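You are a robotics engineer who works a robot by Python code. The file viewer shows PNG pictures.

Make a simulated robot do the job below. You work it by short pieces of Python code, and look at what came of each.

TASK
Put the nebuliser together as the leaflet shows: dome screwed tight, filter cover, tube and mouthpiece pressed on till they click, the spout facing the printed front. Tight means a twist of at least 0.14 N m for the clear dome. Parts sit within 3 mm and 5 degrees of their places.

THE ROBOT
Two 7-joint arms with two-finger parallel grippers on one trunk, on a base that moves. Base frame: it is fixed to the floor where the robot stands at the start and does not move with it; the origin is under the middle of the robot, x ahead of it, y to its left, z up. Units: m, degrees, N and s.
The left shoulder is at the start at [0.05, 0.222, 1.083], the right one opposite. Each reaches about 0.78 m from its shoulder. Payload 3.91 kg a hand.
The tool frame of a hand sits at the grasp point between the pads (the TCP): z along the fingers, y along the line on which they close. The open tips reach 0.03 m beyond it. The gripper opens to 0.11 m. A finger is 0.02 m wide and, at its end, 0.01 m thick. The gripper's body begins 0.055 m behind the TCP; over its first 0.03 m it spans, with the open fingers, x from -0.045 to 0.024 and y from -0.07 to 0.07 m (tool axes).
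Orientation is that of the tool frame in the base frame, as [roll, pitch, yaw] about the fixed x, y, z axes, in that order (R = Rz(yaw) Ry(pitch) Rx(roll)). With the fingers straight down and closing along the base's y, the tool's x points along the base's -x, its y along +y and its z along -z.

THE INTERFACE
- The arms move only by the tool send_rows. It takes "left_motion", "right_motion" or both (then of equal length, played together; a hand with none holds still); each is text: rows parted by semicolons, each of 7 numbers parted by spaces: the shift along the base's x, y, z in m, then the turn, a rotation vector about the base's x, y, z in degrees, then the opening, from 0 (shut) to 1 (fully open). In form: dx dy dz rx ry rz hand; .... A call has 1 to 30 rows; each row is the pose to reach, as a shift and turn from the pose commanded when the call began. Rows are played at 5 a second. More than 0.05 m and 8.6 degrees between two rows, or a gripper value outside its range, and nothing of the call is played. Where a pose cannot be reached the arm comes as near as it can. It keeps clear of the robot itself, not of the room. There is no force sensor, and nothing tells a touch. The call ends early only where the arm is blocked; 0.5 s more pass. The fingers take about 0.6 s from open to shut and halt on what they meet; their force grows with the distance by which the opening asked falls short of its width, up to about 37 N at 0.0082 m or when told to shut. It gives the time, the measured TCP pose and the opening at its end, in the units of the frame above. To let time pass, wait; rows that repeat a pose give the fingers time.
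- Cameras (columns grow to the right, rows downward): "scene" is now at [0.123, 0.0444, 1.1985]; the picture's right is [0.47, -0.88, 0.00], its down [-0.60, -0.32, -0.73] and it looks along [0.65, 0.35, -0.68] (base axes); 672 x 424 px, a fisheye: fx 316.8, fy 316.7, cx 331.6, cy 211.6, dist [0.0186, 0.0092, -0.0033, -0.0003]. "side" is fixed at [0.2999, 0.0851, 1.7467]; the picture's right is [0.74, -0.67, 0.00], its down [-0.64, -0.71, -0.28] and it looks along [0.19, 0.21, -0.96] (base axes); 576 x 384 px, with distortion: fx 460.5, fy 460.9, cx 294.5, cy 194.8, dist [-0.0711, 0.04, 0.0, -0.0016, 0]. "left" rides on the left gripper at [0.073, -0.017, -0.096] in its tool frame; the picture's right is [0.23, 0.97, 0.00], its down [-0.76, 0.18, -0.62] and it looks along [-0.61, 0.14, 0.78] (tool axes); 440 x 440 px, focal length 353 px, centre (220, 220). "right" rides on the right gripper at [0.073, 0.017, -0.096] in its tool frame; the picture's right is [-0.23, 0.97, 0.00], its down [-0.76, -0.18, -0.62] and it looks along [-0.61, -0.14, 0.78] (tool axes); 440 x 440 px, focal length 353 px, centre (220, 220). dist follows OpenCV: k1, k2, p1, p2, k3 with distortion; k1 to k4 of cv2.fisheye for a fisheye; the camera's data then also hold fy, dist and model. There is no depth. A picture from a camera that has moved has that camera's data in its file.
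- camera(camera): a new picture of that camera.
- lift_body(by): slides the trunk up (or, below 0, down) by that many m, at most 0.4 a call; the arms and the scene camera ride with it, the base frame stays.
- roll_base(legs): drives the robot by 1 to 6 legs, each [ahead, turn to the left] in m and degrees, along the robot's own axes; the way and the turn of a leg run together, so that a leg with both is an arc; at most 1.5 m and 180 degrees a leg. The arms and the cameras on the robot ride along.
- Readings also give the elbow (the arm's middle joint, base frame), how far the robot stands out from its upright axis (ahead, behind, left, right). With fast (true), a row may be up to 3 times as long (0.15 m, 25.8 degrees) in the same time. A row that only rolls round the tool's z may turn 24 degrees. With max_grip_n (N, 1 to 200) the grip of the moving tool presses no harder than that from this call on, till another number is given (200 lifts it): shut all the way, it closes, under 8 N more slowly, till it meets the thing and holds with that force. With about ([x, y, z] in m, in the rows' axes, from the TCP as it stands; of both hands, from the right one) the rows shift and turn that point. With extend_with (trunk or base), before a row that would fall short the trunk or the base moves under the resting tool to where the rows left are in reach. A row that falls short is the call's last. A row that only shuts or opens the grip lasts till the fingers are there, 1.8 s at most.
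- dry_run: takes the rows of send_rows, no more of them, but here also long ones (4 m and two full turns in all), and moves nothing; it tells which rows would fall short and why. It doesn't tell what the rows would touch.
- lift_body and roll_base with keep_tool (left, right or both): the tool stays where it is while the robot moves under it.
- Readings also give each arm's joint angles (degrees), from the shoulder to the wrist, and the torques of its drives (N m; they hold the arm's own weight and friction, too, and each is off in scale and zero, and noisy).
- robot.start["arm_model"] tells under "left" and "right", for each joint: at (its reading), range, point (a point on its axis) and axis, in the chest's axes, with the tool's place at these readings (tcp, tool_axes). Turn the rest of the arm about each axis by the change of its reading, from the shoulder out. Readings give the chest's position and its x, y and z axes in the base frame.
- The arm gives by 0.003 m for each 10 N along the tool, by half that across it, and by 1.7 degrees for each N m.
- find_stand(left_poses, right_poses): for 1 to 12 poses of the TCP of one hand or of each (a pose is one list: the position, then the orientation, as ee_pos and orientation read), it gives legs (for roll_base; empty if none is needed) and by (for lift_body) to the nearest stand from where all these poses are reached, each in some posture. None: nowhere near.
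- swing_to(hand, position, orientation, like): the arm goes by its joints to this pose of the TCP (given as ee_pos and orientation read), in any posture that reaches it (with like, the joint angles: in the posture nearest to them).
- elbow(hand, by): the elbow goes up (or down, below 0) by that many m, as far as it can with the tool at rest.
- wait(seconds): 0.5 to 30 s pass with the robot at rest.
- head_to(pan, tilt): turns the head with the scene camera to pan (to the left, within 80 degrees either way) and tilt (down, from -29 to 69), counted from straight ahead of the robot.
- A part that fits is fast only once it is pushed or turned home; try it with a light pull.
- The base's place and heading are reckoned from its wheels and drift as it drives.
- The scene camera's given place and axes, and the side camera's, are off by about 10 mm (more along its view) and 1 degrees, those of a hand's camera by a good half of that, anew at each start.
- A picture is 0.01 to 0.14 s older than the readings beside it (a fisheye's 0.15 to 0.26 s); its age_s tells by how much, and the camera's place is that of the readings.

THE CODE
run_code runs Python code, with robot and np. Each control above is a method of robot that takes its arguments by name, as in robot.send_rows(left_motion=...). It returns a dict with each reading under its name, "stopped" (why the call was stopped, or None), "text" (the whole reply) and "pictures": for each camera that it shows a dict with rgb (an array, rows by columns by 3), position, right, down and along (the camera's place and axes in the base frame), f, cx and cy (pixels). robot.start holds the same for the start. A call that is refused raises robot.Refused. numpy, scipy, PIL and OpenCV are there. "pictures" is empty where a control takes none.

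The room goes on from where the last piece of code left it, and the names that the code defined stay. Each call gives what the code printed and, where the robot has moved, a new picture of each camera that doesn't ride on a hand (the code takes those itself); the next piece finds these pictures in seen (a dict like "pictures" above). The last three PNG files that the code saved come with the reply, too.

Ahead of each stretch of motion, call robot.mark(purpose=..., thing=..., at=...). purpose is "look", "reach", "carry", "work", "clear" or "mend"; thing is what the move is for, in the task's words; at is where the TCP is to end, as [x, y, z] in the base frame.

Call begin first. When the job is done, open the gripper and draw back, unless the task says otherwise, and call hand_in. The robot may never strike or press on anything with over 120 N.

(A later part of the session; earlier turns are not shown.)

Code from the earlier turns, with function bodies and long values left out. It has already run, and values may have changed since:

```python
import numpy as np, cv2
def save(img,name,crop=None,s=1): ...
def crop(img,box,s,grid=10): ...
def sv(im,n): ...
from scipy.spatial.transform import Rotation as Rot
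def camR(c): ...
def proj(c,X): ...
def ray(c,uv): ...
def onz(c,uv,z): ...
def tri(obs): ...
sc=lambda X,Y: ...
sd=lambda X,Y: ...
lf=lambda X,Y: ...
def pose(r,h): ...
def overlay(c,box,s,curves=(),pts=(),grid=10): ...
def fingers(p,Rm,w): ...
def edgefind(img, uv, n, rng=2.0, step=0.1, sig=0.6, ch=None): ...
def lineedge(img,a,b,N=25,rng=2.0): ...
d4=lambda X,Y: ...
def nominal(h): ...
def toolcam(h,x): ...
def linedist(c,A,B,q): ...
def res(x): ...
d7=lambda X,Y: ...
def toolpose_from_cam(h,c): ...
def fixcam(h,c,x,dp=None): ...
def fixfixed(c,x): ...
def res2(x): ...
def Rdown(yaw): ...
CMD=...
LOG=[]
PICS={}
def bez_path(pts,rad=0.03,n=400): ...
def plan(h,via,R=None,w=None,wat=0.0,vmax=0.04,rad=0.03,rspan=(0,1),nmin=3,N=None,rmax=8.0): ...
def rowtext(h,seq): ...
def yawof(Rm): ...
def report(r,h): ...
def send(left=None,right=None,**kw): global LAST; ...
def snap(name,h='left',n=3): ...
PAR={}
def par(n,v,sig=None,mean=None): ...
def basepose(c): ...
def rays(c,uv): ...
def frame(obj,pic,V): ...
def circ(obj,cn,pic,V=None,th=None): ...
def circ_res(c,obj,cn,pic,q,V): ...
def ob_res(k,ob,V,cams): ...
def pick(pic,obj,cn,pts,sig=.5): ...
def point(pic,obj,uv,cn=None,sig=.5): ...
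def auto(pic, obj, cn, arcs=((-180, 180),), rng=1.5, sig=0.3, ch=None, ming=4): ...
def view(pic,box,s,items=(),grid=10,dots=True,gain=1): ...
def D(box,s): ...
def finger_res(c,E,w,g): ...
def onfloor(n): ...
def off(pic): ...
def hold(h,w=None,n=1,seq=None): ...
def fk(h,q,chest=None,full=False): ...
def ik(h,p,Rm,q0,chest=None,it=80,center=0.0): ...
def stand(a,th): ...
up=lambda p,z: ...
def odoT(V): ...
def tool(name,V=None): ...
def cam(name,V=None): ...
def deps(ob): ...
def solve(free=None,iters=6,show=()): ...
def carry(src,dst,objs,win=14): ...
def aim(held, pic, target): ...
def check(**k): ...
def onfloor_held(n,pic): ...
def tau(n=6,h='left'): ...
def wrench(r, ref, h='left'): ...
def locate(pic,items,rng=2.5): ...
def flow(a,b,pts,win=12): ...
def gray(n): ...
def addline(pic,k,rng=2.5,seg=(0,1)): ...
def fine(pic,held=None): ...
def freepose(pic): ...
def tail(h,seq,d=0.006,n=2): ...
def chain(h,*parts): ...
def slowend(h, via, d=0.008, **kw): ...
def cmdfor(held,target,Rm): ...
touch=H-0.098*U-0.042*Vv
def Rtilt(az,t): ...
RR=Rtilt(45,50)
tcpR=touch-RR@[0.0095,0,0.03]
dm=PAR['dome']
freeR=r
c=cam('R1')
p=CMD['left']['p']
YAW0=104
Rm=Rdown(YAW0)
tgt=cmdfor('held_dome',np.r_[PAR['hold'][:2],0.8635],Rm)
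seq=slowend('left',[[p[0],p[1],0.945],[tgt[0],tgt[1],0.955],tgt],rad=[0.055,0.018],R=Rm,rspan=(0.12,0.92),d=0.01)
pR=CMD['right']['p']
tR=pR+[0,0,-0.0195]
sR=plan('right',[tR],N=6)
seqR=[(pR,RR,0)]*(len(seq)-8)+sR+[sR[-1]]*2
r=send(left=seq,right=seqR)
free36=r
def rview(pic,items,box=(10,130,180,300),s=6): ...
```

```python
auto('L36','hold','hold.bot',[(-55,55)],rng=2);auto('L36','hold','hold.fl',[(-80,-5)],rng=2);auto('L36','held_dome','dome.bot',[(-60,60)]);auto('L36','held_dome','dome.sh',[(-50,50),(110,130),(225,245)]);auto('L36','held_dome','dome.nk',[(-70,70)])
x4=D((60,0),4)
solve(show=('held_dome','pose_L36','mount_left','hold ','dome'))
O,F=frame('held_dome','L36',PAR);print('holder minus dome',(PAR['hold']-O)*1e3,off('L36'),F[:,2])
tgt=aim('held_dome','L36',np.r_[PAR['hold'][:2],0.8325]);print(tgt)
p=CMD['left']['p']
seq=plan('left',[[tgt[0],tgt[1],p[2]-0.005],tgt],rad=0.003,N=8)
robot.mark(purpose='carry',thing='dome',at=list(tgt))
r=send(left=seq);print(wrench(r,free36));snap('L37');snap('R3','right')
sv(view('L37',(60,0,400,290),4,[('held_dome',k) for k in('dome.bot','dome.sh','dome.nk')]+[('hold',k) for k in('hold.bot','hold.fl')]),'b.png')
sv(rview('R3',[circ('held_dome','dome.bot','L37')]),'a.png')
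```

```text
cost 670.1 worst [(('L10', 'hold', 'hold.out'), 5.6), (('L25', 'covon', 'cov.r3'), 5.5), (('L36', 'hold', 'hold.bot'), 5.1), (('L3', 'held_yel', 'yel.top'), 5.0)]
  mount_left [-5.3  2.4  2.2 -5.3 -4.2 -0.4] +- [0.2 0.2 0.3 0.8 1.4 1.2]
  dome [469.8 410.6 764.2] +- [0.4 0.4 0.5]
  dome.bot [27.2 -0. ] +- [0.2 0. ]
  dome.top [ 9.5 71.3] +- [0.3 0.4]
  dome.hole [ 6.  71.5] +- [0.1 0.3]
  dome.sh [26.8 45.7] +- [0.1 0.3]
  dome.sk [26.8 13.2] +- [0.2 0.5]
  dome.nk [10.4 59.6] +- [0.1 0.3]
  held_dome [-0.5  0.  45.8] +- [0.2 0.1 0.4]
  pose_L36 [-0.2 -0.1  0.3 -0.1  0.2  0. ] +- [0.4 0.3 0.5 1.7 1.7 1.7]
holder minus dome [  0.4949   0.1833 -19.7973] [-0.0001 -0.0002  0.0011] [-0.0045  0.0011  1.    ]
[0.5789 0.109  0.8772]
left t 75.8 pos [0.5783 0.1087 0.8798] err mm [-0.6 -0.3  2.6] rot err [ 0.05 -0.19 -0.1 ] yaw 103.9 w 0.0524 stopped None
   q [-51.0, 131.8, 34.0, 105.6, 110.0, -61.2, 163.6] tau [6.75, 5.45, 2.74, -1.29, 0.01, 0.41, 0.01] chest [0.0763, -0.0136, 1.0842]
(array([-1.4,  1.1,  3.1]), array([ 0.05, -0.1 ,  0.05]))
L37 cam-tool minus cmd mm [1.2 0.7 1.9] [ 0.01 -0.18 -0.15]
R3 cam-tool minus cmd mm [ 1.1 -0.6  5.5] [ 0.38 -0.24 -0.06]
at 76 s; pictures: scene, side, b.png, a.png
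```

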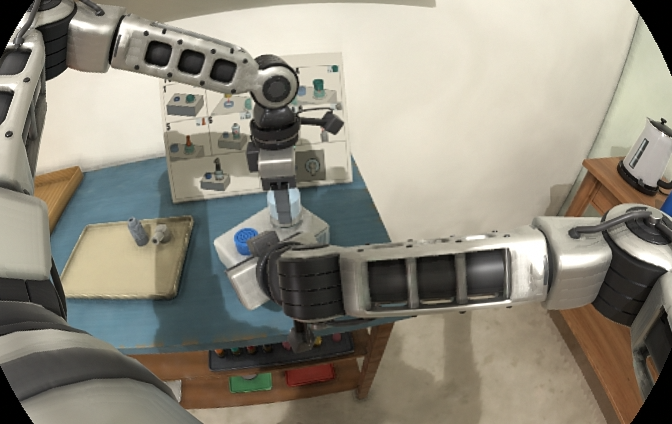

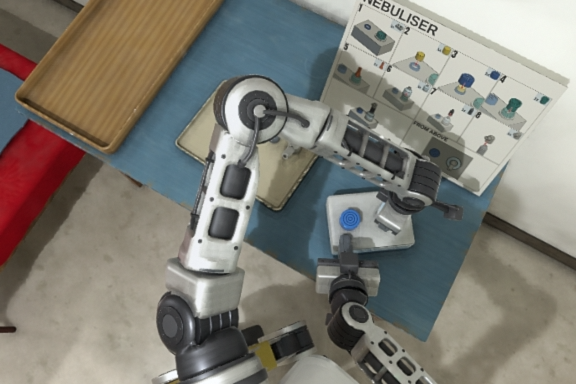

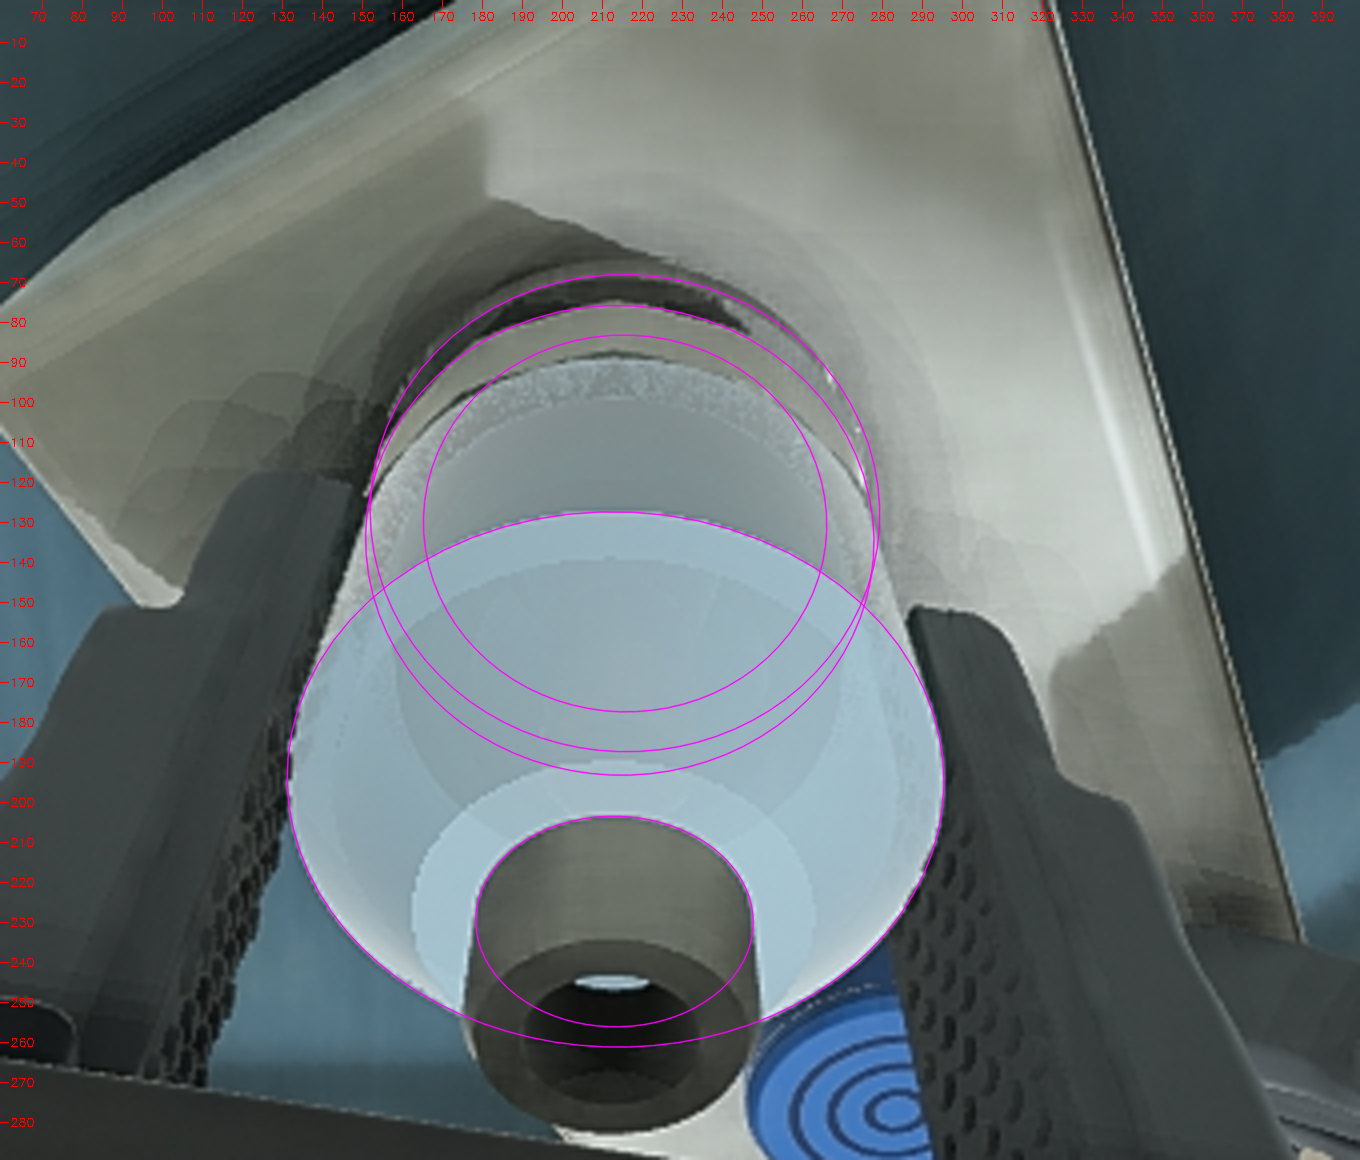

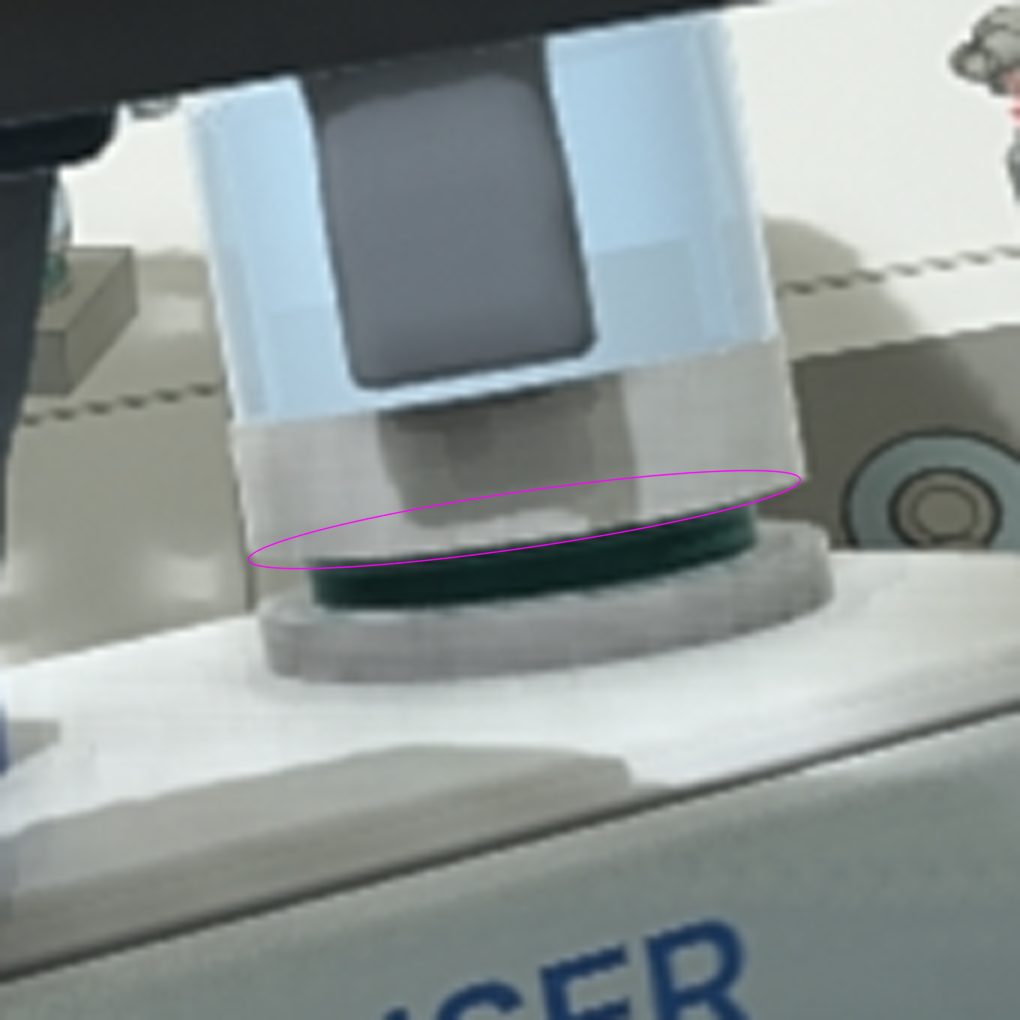

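```python
AX=CMD['left']['p']+CMD['left']['R']@np.r_[PAR['held_dome'][:2],0]
def screw(deg,dz,step=18.):
    c=CMD['left'];N=int(np.ceil(abs(deg)/step))+1
    v=np.minimum(1,np.minimum(np.arange(1,N+1)-.5,N-np.arange(1,N+1)+.5)/1.0);s=np.cumsum(v)/v.sum();out=[]
    for u in s:
        Rm=Rot.from_euler('z',deg*u,degrees=True).as_matrix()@c['R'];p=AX-Rm@np.r_[PAR['held_dome'][:2],0];p[2]=c['p'][2]+dz*u
        out.append((p,Rm,c['g']))
    return out
seq=screw(-162,-0.002);check(left=seq)
robot.mark(purpose='work',thing='dome',at=list(seq[-1][0]))
try: r=send(left=seq)
except robot.Refused as e:
    print('refused',e);seq=screw(-162,-0.002,8.3);r=send(left=seq)
print(wrench(r,free36));snap('L38');snap('R4','right')
sv(np.hstack([rview('R3',[],(20,140,160,280),6),rview('R4',[],(20,140,160,280),6)]),'a.png')
sv(view('L38',(60,0,400,290),3,[('held_dome',k) for k in('dome.bot','dome.sh','dome.nk')]+[('hold',k) for k in('hold.fl',)]),'b.png')
```

```text
left t 78.2 pos [0.5782 0.1098 0.8786] err mm [-0.3 -0.   3.4] rot err [0.03 0.14 0.1 ] yaw -57.9 w 0.0524 stopped None
   q [-54.1, 129.6, 38.2, 105.3, 107.5, -63.8, 2.7] tau [6.87, 5.43, 3.3, -1.26, -0.03, 0.67, 0.02] chest [0.0753, -0.0137, 1.0868]
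(array([-1.9,  2.4,  2.9]), array([ 0.03, -0.04,  0.05]))
L38 cam-tool minus cmd mm [-0.4 -0.2  2.3] [0.01 0.19 0.16]
R4 cam-tool minus cmd mm [ 1.1 -0.5  5.6] [ 0.34 -0.27 -0.06]
at 78 s; pictures: scene, side, a.png, b.png
```

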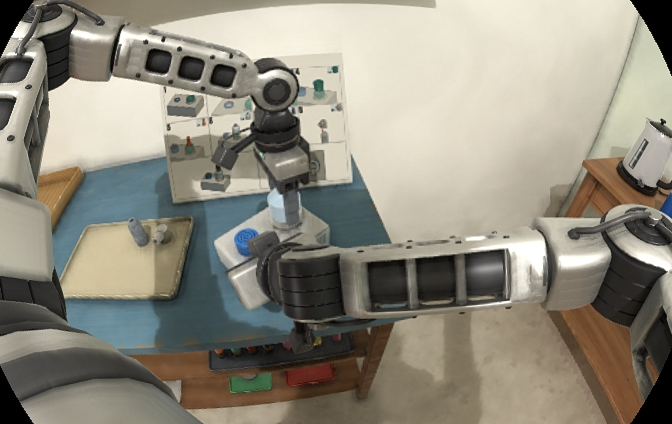

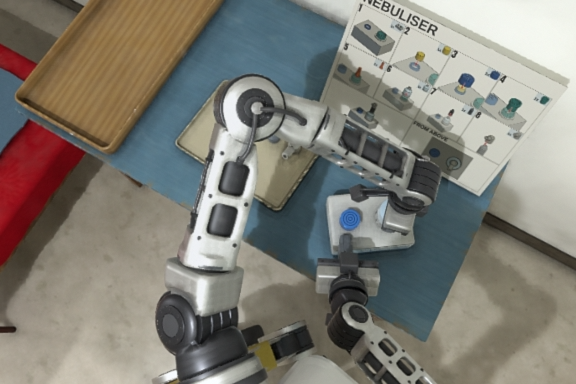

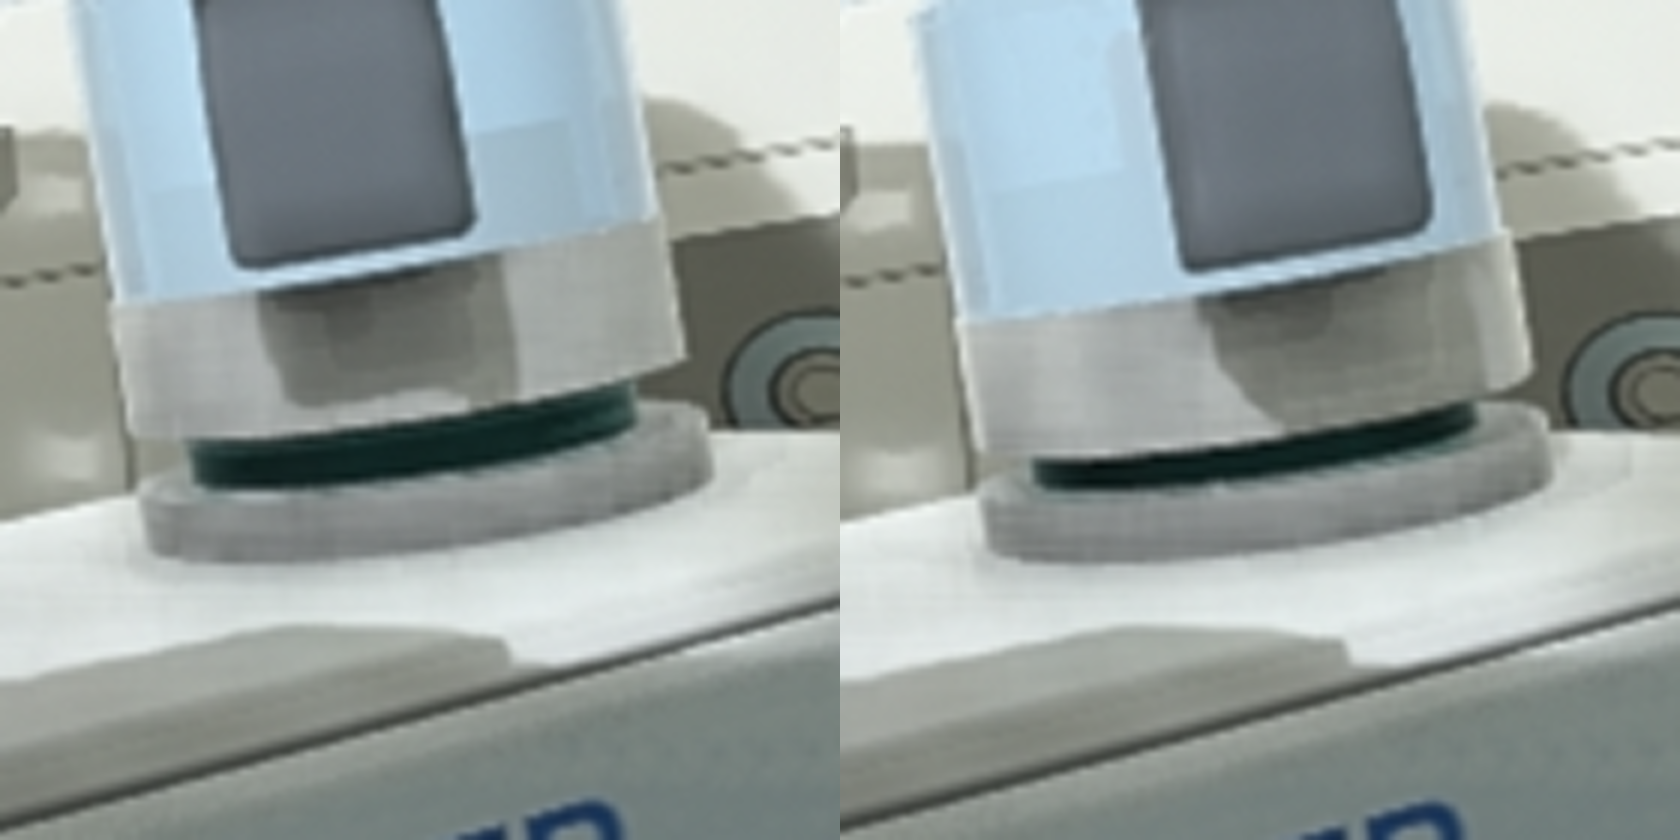

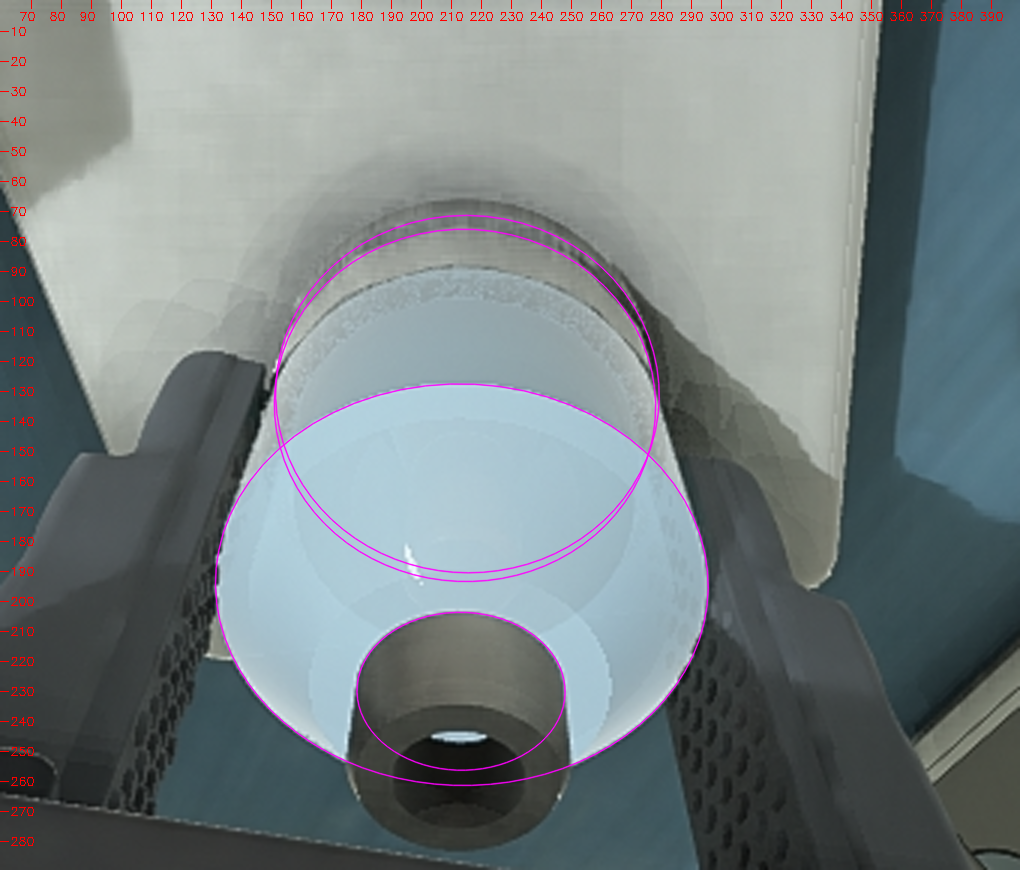

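```python
AX=AX+[-0.0004,0.0006,0]
seq=screw(-168,-0.0015);check(left=seq)
robot.mark(purpose='work',thing='dome',at=list(seq[-1][0]))
r=send(left=seq)
print(wrench(r,free36));snap('L39');snap('R5','right')
sv(np.hstack([rview('R4',[],(20,140,160,280),6),rview('R5',[],(20,140,160,280),6)]),'a.png')
sv(view('L39',(60,0,400,290),3,[('held_dome',k) for k in('dome.bot','dome.sh','dome.nk')]+[('hold',k) for k in('hold.fl',)]),'b.png')
```

```text
left t 80.7 pos [0.5792 0.1099 0.8759] err mm [0.5 0.2 2.2] rot err [ 0.07 -0.21 -0.3 ] yaw 133.7 w 0.0524 stopped None
   q [-56.6, 127.8, 41.9, 105.5, 105.0, -65.9, -164.6] tau [6.56, 2.84, 2.19, -1.62, -0.34, 0.11, -0.03] chest [0.0763, -0.014, 1.084]
(array([-1.9, -2.1,  3.1]), array([ 0.22, -0.03,  0.09]))
L39 cam-tool minus cmd mm [ 0.6 -0.2  2.6] [ 0.15 -0.11 -0.26]
R5 cam-tool minus cmd mm [ 1.1 -0.7  5.5] [ 0.38 -0.23 -0.05]
at 81 s; pictures: scene, side, a.png, b.png
```

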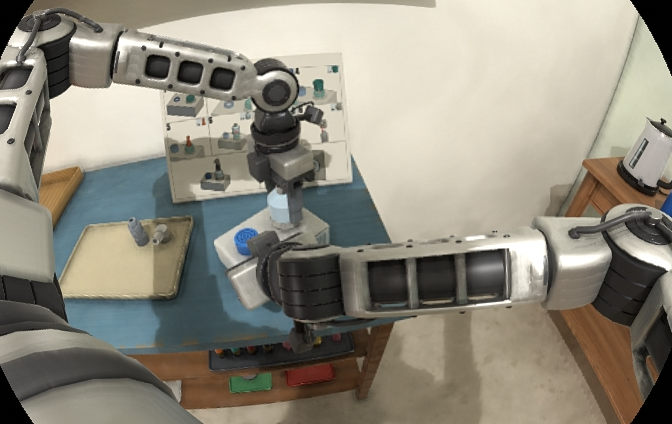

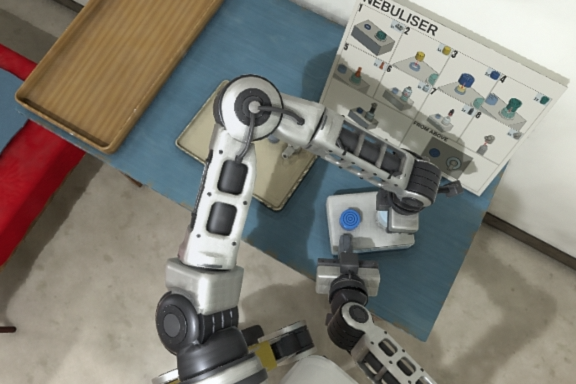

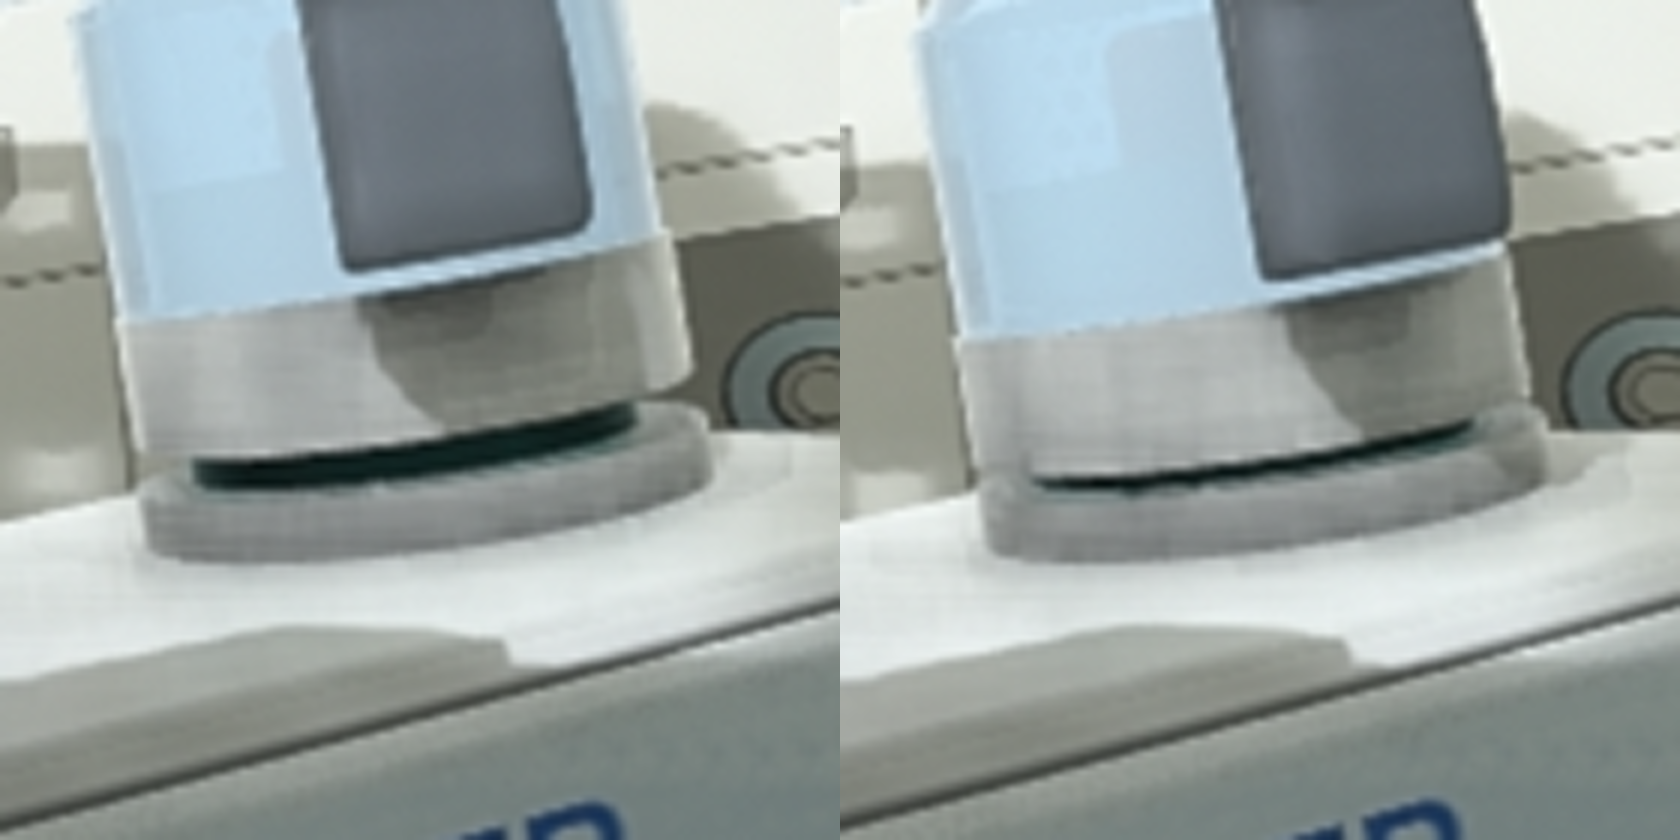

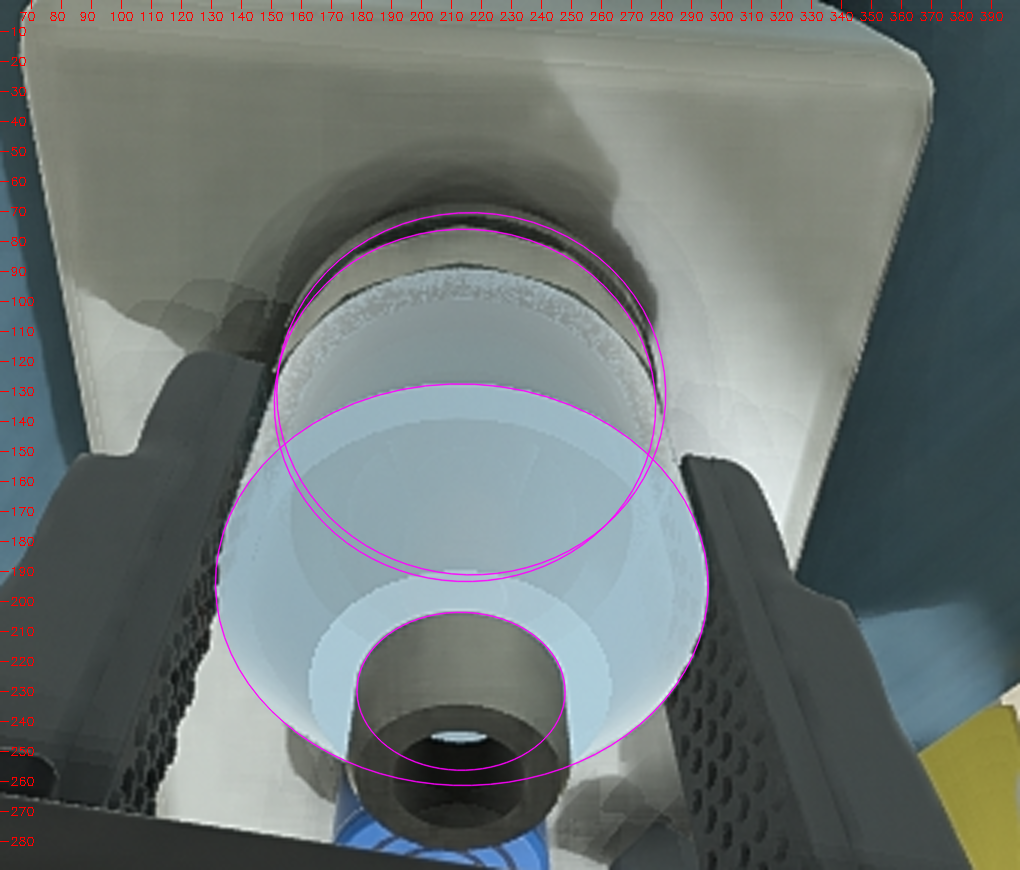

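```python
def rowtext(h,seq):
    c=CMD[h];rows=[];prev=np.zeros(3)
    for p,Rm,g in seq:
        rv=Rot.from_matrix(Rm@c['R'].T).as_rotvec();n=np.linalg.norm(rv)
        if n>1e-6:
            alt=rv*(n-2*np.pi)/n
            if np.linalg.norm(alt-prev)<np.linalg.norm(rv-prev): rv=alt
        prev=rv;rows.append(' '.join('%.5f'%v for v in np.r_[p-c['p'],np.degrees(rv),g]))
    return '; '.join(rows)
robot.mark(purpose='work',thing='dome',at=list(CMD['left']['p']))
CM=dict(CMD['left']);first=[(CM['p'],CM['R'],0.066/0.11)]
CMD['left']=dict(p=CM['p'],R=CM['R'],g=0.066/0.11);AX=AX+[0,-0.0003,0]
seq=first+screw(270,0.002,22.);CMD['left']=CM;seq+=hold('left',0,1,seq);check(left=seq)
r=send(left=seq,max_grip_n=16);print(wrench(r,free36));snap('L40');free40=r
seq=screw(-175,-0.003);check(left=seq)
r=send(left=seq)
print(wrench(r,free36));snap('L41');snap('R6','right')
sv(np.hstack([rview('R5',[],(20,140,160,280),6),rview('R6',[],(20,140,160,280),6)]),'a.png')
sv(np.hstack([view(n,(90,30,340,290),3,[('held_dome',k) for k in('dome.bot','dome.sh','dome.nk')]) for n in('L40','L41')]),'b.png')
```

```text
left t 85.4 pos [0.5774 0.1085 0.876 ] err mm [-0.6 -0.9  0.3] rot err [0.14 0.14 0.1 ] yaw 44.1 w 0.0525 stopped None
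   q [-46.8, 137.5, 25.6, 105.7, 116.3, -54.8, 101.1] tau [7.91, 5.6, 2.77, -1.36, 0.26, -0.05, 0.05] chest [0.077, -0.0131, 1.0835]
(array([ 0.4, -0.7, -0.9]), array([ 0.11, -0.18, -0.01]))
L40 cam-tool minus cmd mm [ 0.1 -0.   0.2] [0.06 0.02 0.16]
left t 88.0 pos [0.5791 0.1088 0.874 ] err mm [ 0.5 -1.3  1.3] rot err [-0.07 -0.08 -0.1 ] yaw -131.1 w 0.0525 stopped None
   q [-54.2, 129.8, 37.5, 105.5, 107.1, -62.8, -70.4] tau [6.96, 5.34, 2.72, -0.52, 0.14, 0.02, -0.06] chest [0.0744, -0.0135, 1.0865]
(array([1. , 0.1, 1.4]), array([ 0.01, -0.02,  0.13]))
L41 cam-tool minus cmd mm [ 0.4 -0.6  1.7] [-0.06 -0.16 -0.12]
R6 cam-tool minus cmd mm [ 1.3 -0.5  5.6] [ 0.4  -0.25 -0.04]
at 88 s; pictures: scene, side, a.png, b.png
```

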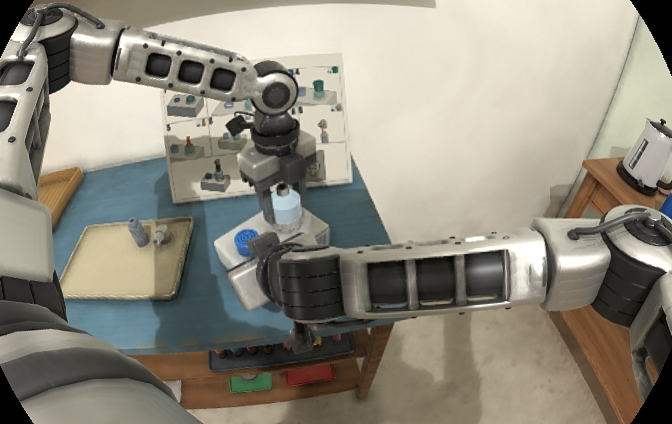

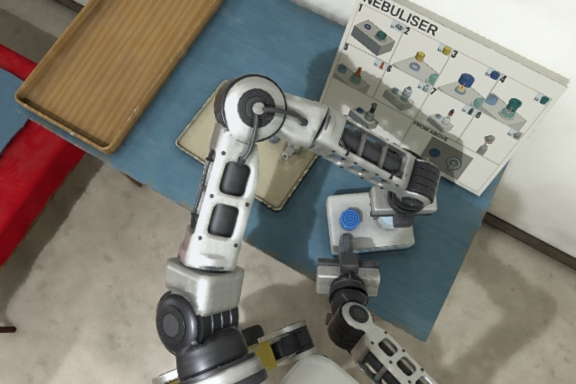

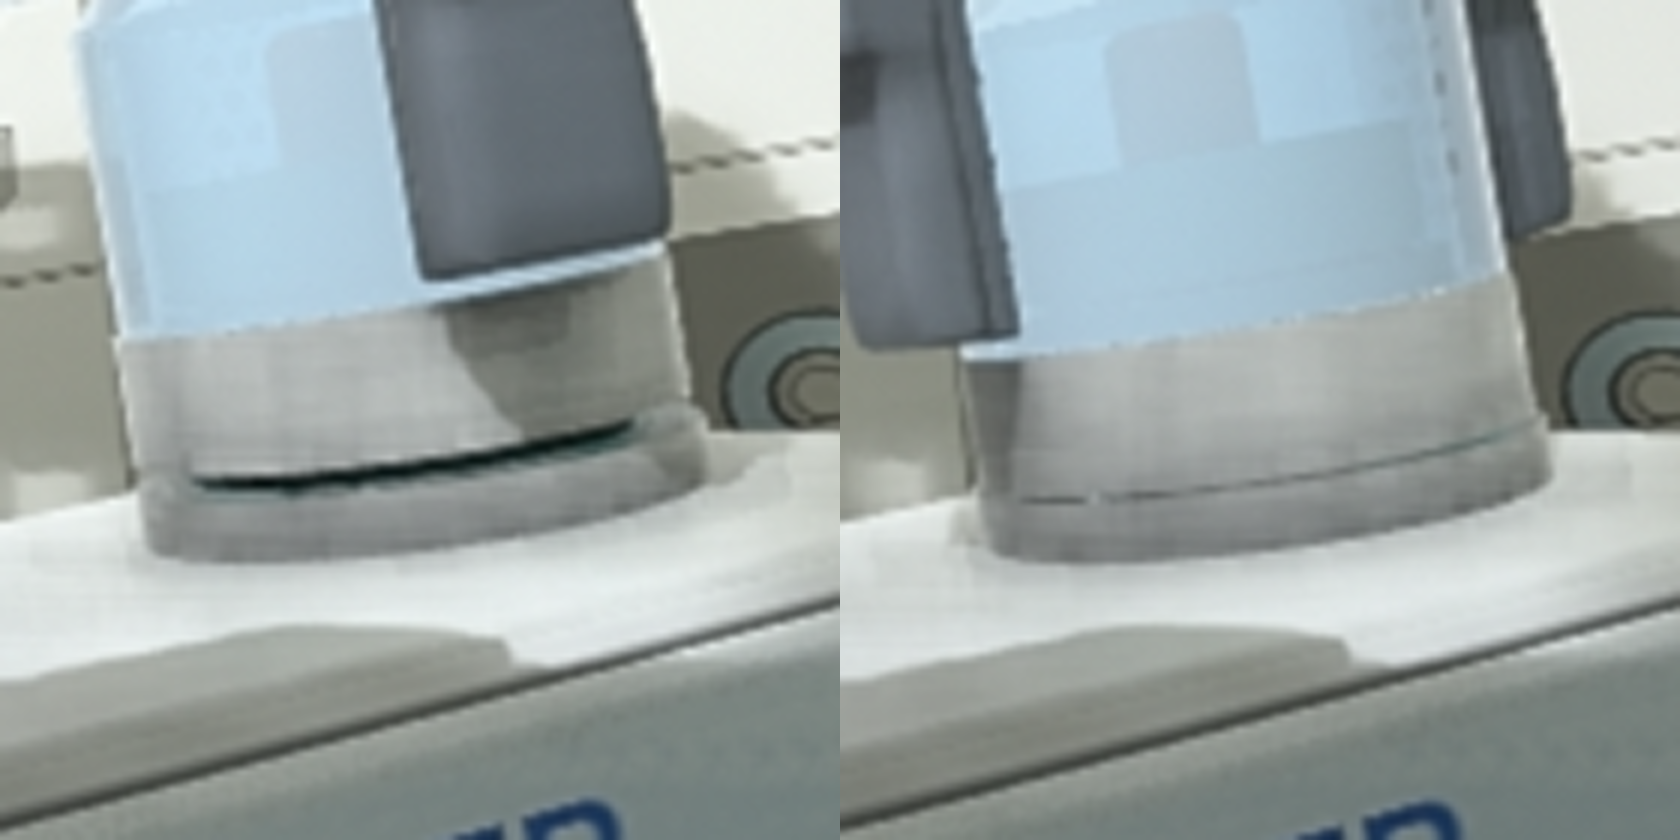

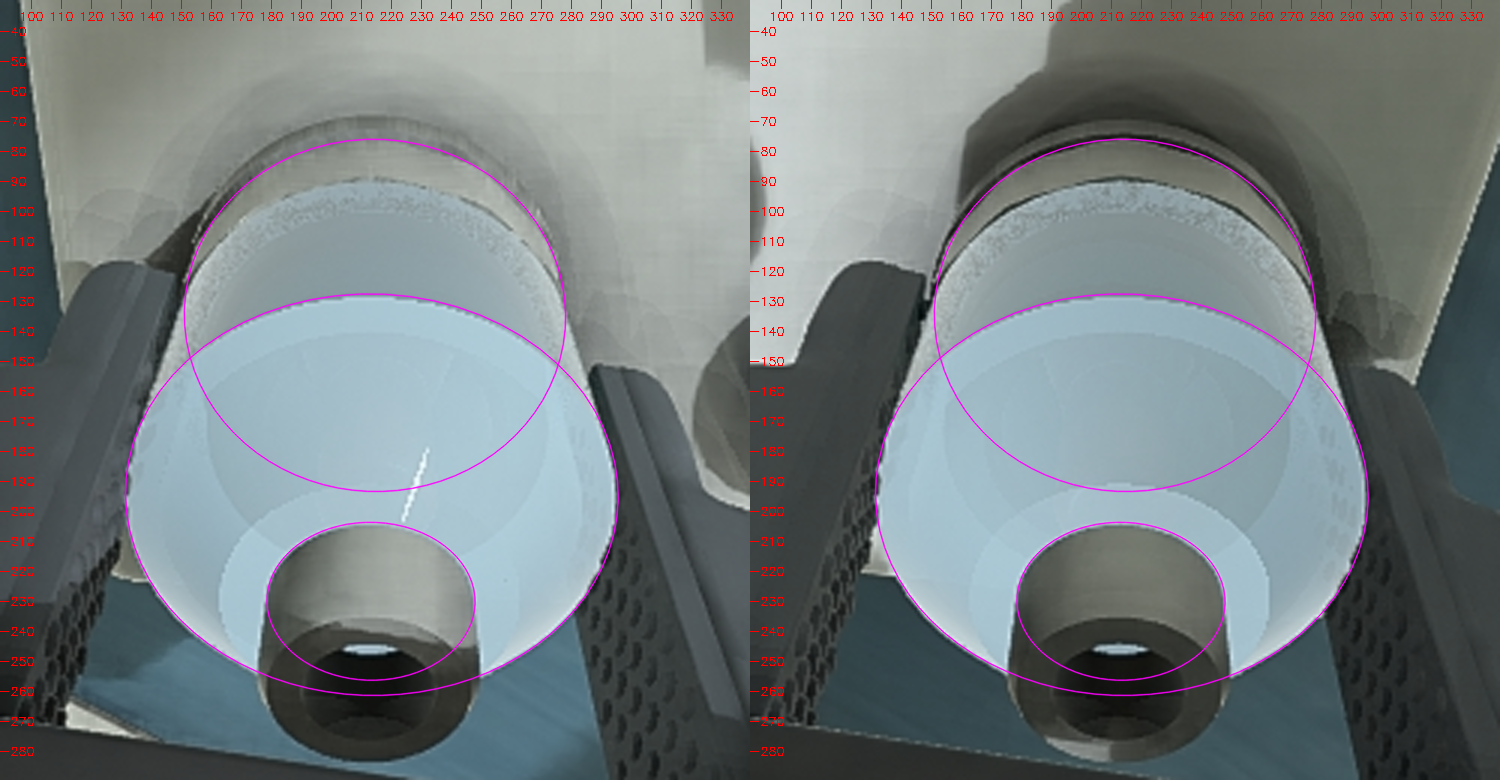

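```python
t7=[rr['left_joint torques'][6] for rr,cm in LOG[:26]];print('free tau7',np.mean(t7),np.std(t7))
robot.mark(purpose='work',thing='dome',at=list(CMD['left']['p']))
r=send(left=screw(-35,-0.0003,9.));snap('L42');snap('R7','right')
sv(np.hstack([rview('R6',[],(20,140,160,280),6),rview('R7',[],(20,140,160,280),6)]),'a.png')
```

```text
free tau7 0.065 0.09208065026837155
left t 89.4 pos [0.5794 0.1083 0.8736] err mm [ 0.6 -1.6  1.2] rot err [-0.19 -0.05  0.3 ] yaw -165.7 w 0.0525 stopped None
   q [-56.0, 128.5, 40.1, 105.3, 105.7, -64.4, -104.4] tau [6.79, 3.9, 2.76, -0.71, 0.0, 0.07, -0.35] chest [0.0744, -0.0135, 1.0865]
L42 cam-tool minus cmd mm [0.2 1.5 0.9] [0.   0.01 0.44]
R7 cam-tool minus cmd mm [ 1.3 -0.6  5.6] [ 0.39 -0.24 -0.04]
at 89 s; pictures: scene, side, a.png
```

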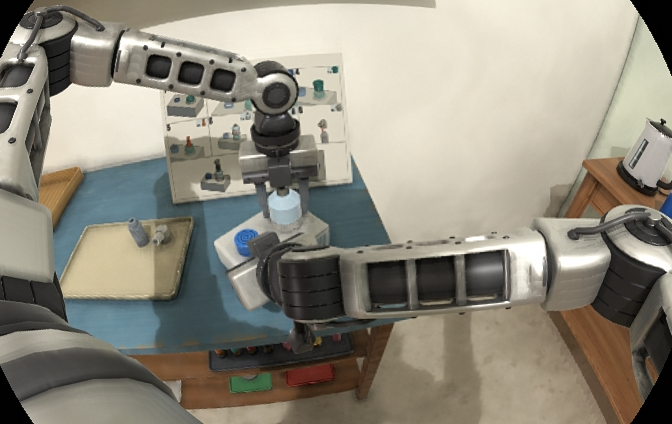

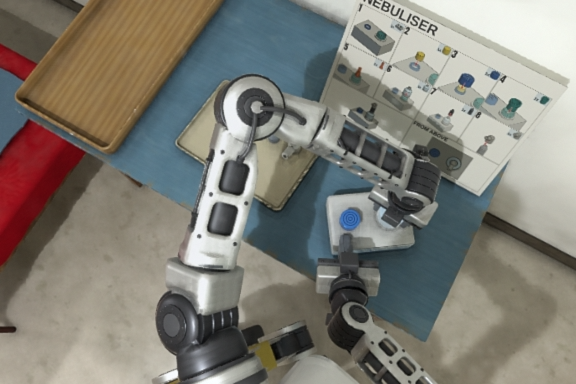

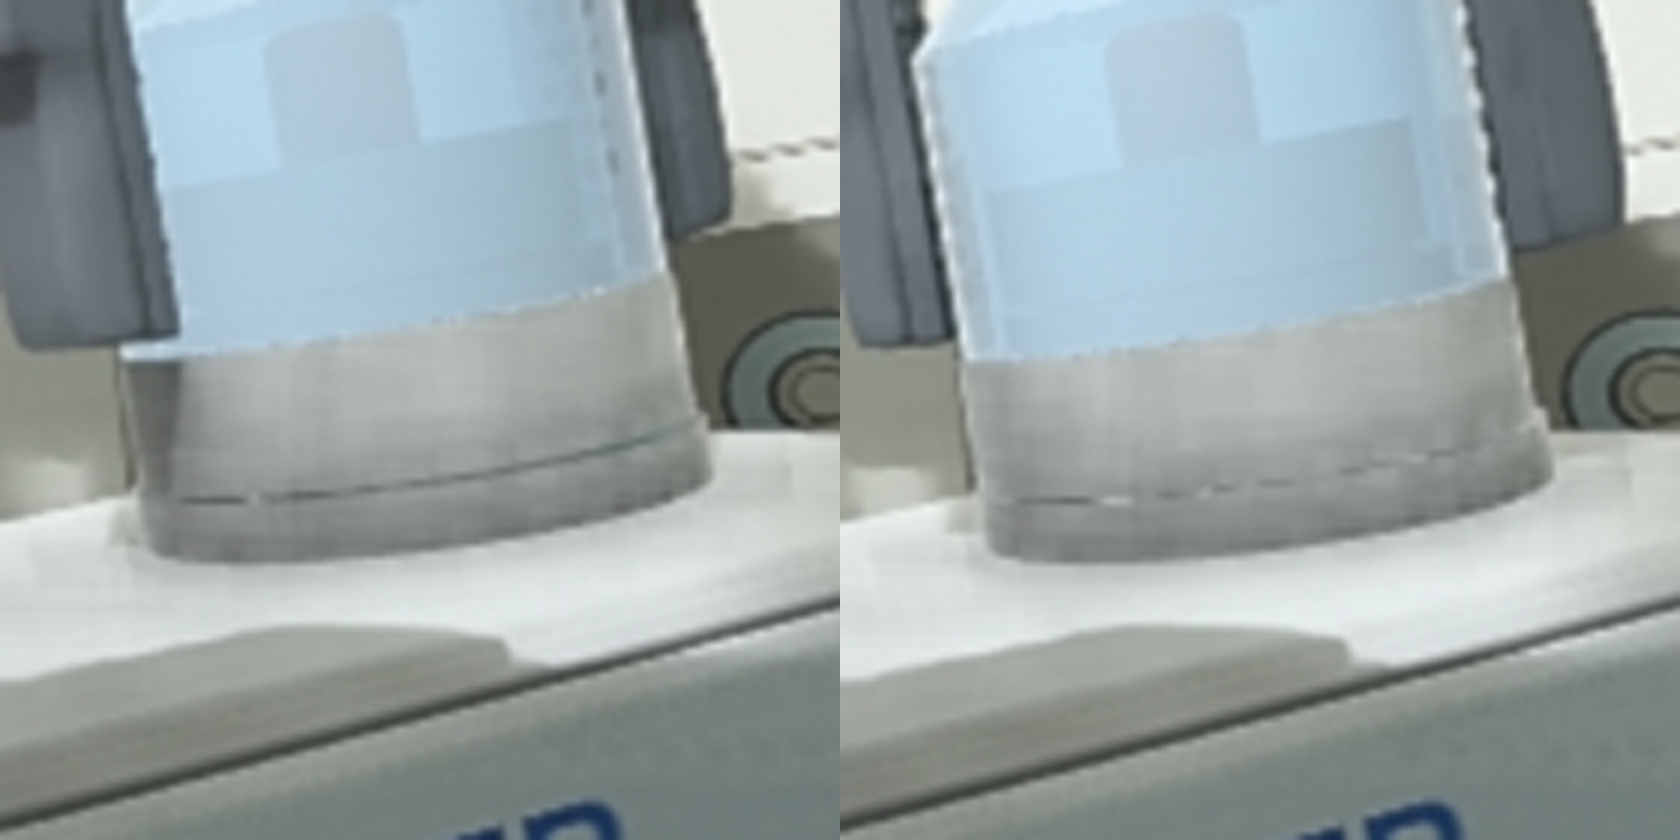

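```python
def predcam(h,p,Rm):
    tc=toolcam(h,PAR['mount_'+h]);return dict(position=p+Rm@tc['position'],right=Rm@tc['right'],down=Rm@tc['down'],along=Rm@tc['along'],f=353.,cx=219.5,cy=219.5)
for dp,az,t in(((-0.035,-0.055,0.065),45,55),((-0.03,-0.06,0.075),50,55),((-0.03,-0.06,0.08),50,58),((-0.02,-0.07,0.08),54,58)):
    Rm=Rtilt(az,t);p=tcpR+dp;c=predcam('right',p,Rm)
    print(dp,az,t,c['position'],np.round(proj(c,[np.r_[PAR['hold'][:2],z] for z in(.83,.887,.937,.972)])).tolist(),robot.dry_run(right_motion=rowtext('right',[(p,Rm,0)]))['text'])
```

```text
(-0.035, -0.055, 0.065) 45 55 [ 0.3215 -0.0166  0.9109] [[129.0, 113.0], [143.0, 185.0], [156.0, 247.0], [164.0, 289.0]] every row is in reach
(-0.03, -0.06, 0.075) 50 55 [ 0.3341 -0.0306  0.9209] [[117.0, 100.0], [132.0, 173.0], [145.0, 236.0], [154.0, 280.0]] every row is in reach
(-0.03, -0.06, 0.08) 50 58 [ 0.3343 -0.0304  0.9189] [[111.0, 82.0], [128.0, 158.0], [142.0, 222.0], [152.0, 265.0]] every row is in reach
(-0.02, -0.07, 0.08) 54 58 [ 0.3509 -0.047   0.9189] [[115.0, 79.0], [132.0, 156.0], [147.0, 221.0], [156.0, 265.0]] every row is in reach
at 89 s; pictures: scene, side
```

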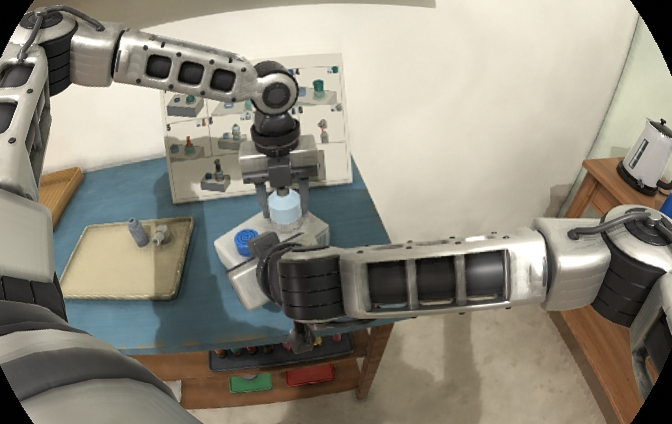

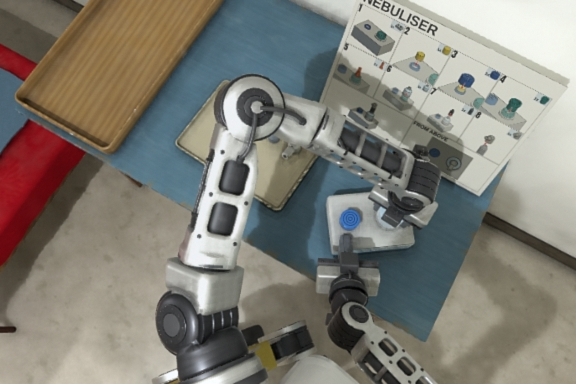

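```python
def yawed(seq,h,dyaw,span=(0,1)):
    c=CMD[h];P_=np.array([c['p']]+[s[0] for s in seq]);N=len(seq);t=(np.arange(1,N+1)/N-span[0])/(span[1]-span[0]);t=np.clip(t,0,1);u=0.5*t+0.5*t*t*(3-2*t)
    return [(s[0],Rot.from_euler('z',dyaw*u[i],degrees=True).as_matrix()@c['R'],s[2]) for i,s in enumerate(seq)]
p=CMD['left']['p']
robot.mark(purpose='clear',thing='dome',at=list(p))
r=send(left=[(p+[0,0,0.001],CMD['left']['R'],0.072/0.11)]);snap('L43');snap('R8','right')
tb=PAR['tube'];p=CMD['left']['p']
tgt=np.array([tb[0],tb[1],PAR['floor'][0]+0.046])-[0.0004,-0.0005,-0.0002]
seq=slowend('left',[[p[0],p[1],0.965],[tgt[0],tgt[1],0.925],tgt],rad=[0.025,0.05],w=0.044,wat=0.3,d=0.012)
seq=yawed(seq,'left',14-yawof(CMD['left']['R']),(0.08,0.75));print(len(seq),yawof(CMD['left']['R']),yawof(seq[len(seq)//2][1]))
RR2=Rtilt(50,58);pR=CMD['right']['p'];sR=plan('right',[pR+[0,0,0.03],tcpR+[-0.03,-0.06,0.08]],R=RR2,rad=0.025,rspan=(0.25,1),N=8);seqR=sR+[sR[-1]]*(len(seq)-len(sR))
check(left=seq,right=seqR)
robot.mark(purpose='reach',thing='tube',at=list(tgt))
try: r=send(left=seq,right=seqR)
except robot.Refused as e: print('refused',e)
else:
    snap('L44');snap('R9','right')
    sv(view('L44',(90,40,340,290),5,[('tube',k) for k in('tube.bot','tube.sh','tube.top','tube.mid')]),'b.png')
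    sv(rview('R9',[],(60,50,230,300),5),'a.png')
```

```text
left t 90.0 pos [0.5792 0.1083 0.874 ] err mm [ 0.4 -1.6  0.6] rot err [-0.   0.  -0.2] yaw -166.2 w 0.0722 stopped None
   q [-56.0, 128.5, 40.1, 105.5, 105.6, -64.3, -104.8] tau [7.98, 4.48, 3.03, -0.84, 0.03, 0.09, 0.11] chest [0.0746, -0.0135, 1.0865]
L43 cam-tool minus cmd mm [ 1.2  0.6 -1.4] [ 0.   -0.11 -0.17]
R8 cam-tool minus cmd mm [ 1.4 -0.5  5.5] [ 0.39 -0.23 -0.04]
18 -166.00000000000003 -30.46035870169382
refused row 3 steps farther than a row can; nothing moved
at 90 s; pictures: scene, side
```

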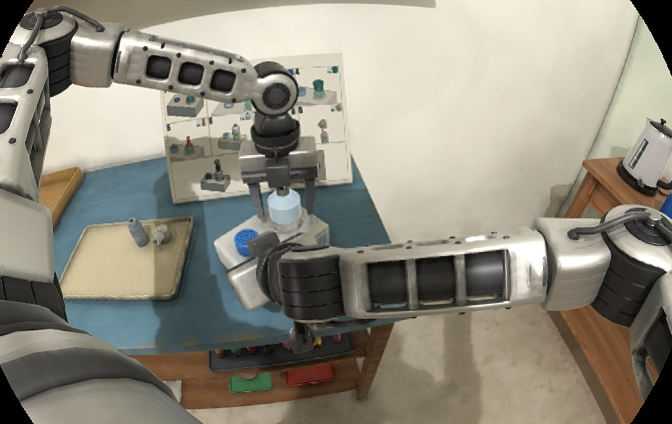

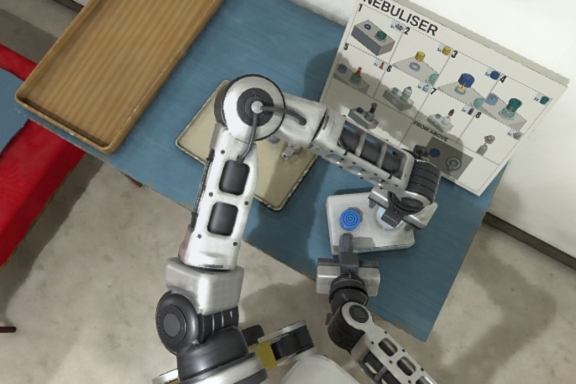

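```python
p=CMD['left']['p']
seq=slowend('left',[[p[0],p[1],0.965],[tgt[0],tgt[1],0.925],tgt],rad=[0.025,0.05],w=0.044,wat=0.3,d=0.012,N=26)
N=len(seq);v=np.r_[0.5,np.ones(21),0.5,np.zeros(N-23)];u=np.cumsum(v)/v.sum()
seq=[(s[0],Rot.from_euler('z',180*u[i],degrees=True).as_matrix()@CMD['left']['R'],s[2]) for i,s in enumerate(seq)]
print(N,[(round(s[0][2],3),round(yawof(s[1]))) for s in seq[17:]])
seqR=sR+[sR[-1]]*(N-len(sR));check(left=seq,right=seqR)
robot.mark(purpose='reach',thing='tube',at=list(tgt))
r=send(left=seq,right=seqR)
snap('L44');snap('R9','right')
sv(view('L44',(90,40,340,290),5,[('tube',k) for k in('tube.bot','tube.sh','tube.top','tube.mid')]),'b.png')
sv(rview('R9',[],(60,50,230,300),5),'a.png')
sv(view('L43',(90,40,340,300),4,[]),'c.png')
```

```text
28 [(np.float64(0.93), -23), (np.float64(0.922), -15), (np.float64(0.906), -6), (np.float64(0.886), 2), (np.float64(0.864), 10), (np.float64(0.843), 14), (np.float64(0.825), 14), (np.float64(0.818), 14), (np.float64(0.814), 14), (np.float64(0.811), 14), (np.float64(0.81), 14)]
left t 95.9 pos [0.5336 0.422  0.8103] err mm [-0.4  0.5 -0.1] rot err [-0.15  0.17  0.1 ] yaw 14.1 w 0.0445 stopped None
   q [-36.8, 67.1, 40.2, 95.5, 72.3, -93.0, 24.8] tau [2.66, 13.16, 3.54, 1.12, 0.04, 0.04, 0.03] chest [0.0759, -0.0142, 1.0847]
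right t 95.9 pos [0.4346 0.0626 0.9288] err mm [1.7 1.4 0.7] rot err [-0.16  0.27 -0.03] yaw 49.8 w 0.0 stopped None
   q [90.2, 4.4, -101.3, 117.2, -149.3, 45.5, -109.0] tau [11.71, -0.28, 4.74, 0.3, -0.36, -0.24, -0.11] chest [0.0759, -0.0142, 1.0847]
L44 cam-tool minus cmd mm [ 0.7  0.1 -0.6] [-0.15  0.25  0.05]
R9 cam-tool minus cmd mm [-0.1 -0.8  0.2] [-0.12  0.3  -0.26]
at 96 s; pictures: scene, side, b.png, a.png, c.png
```

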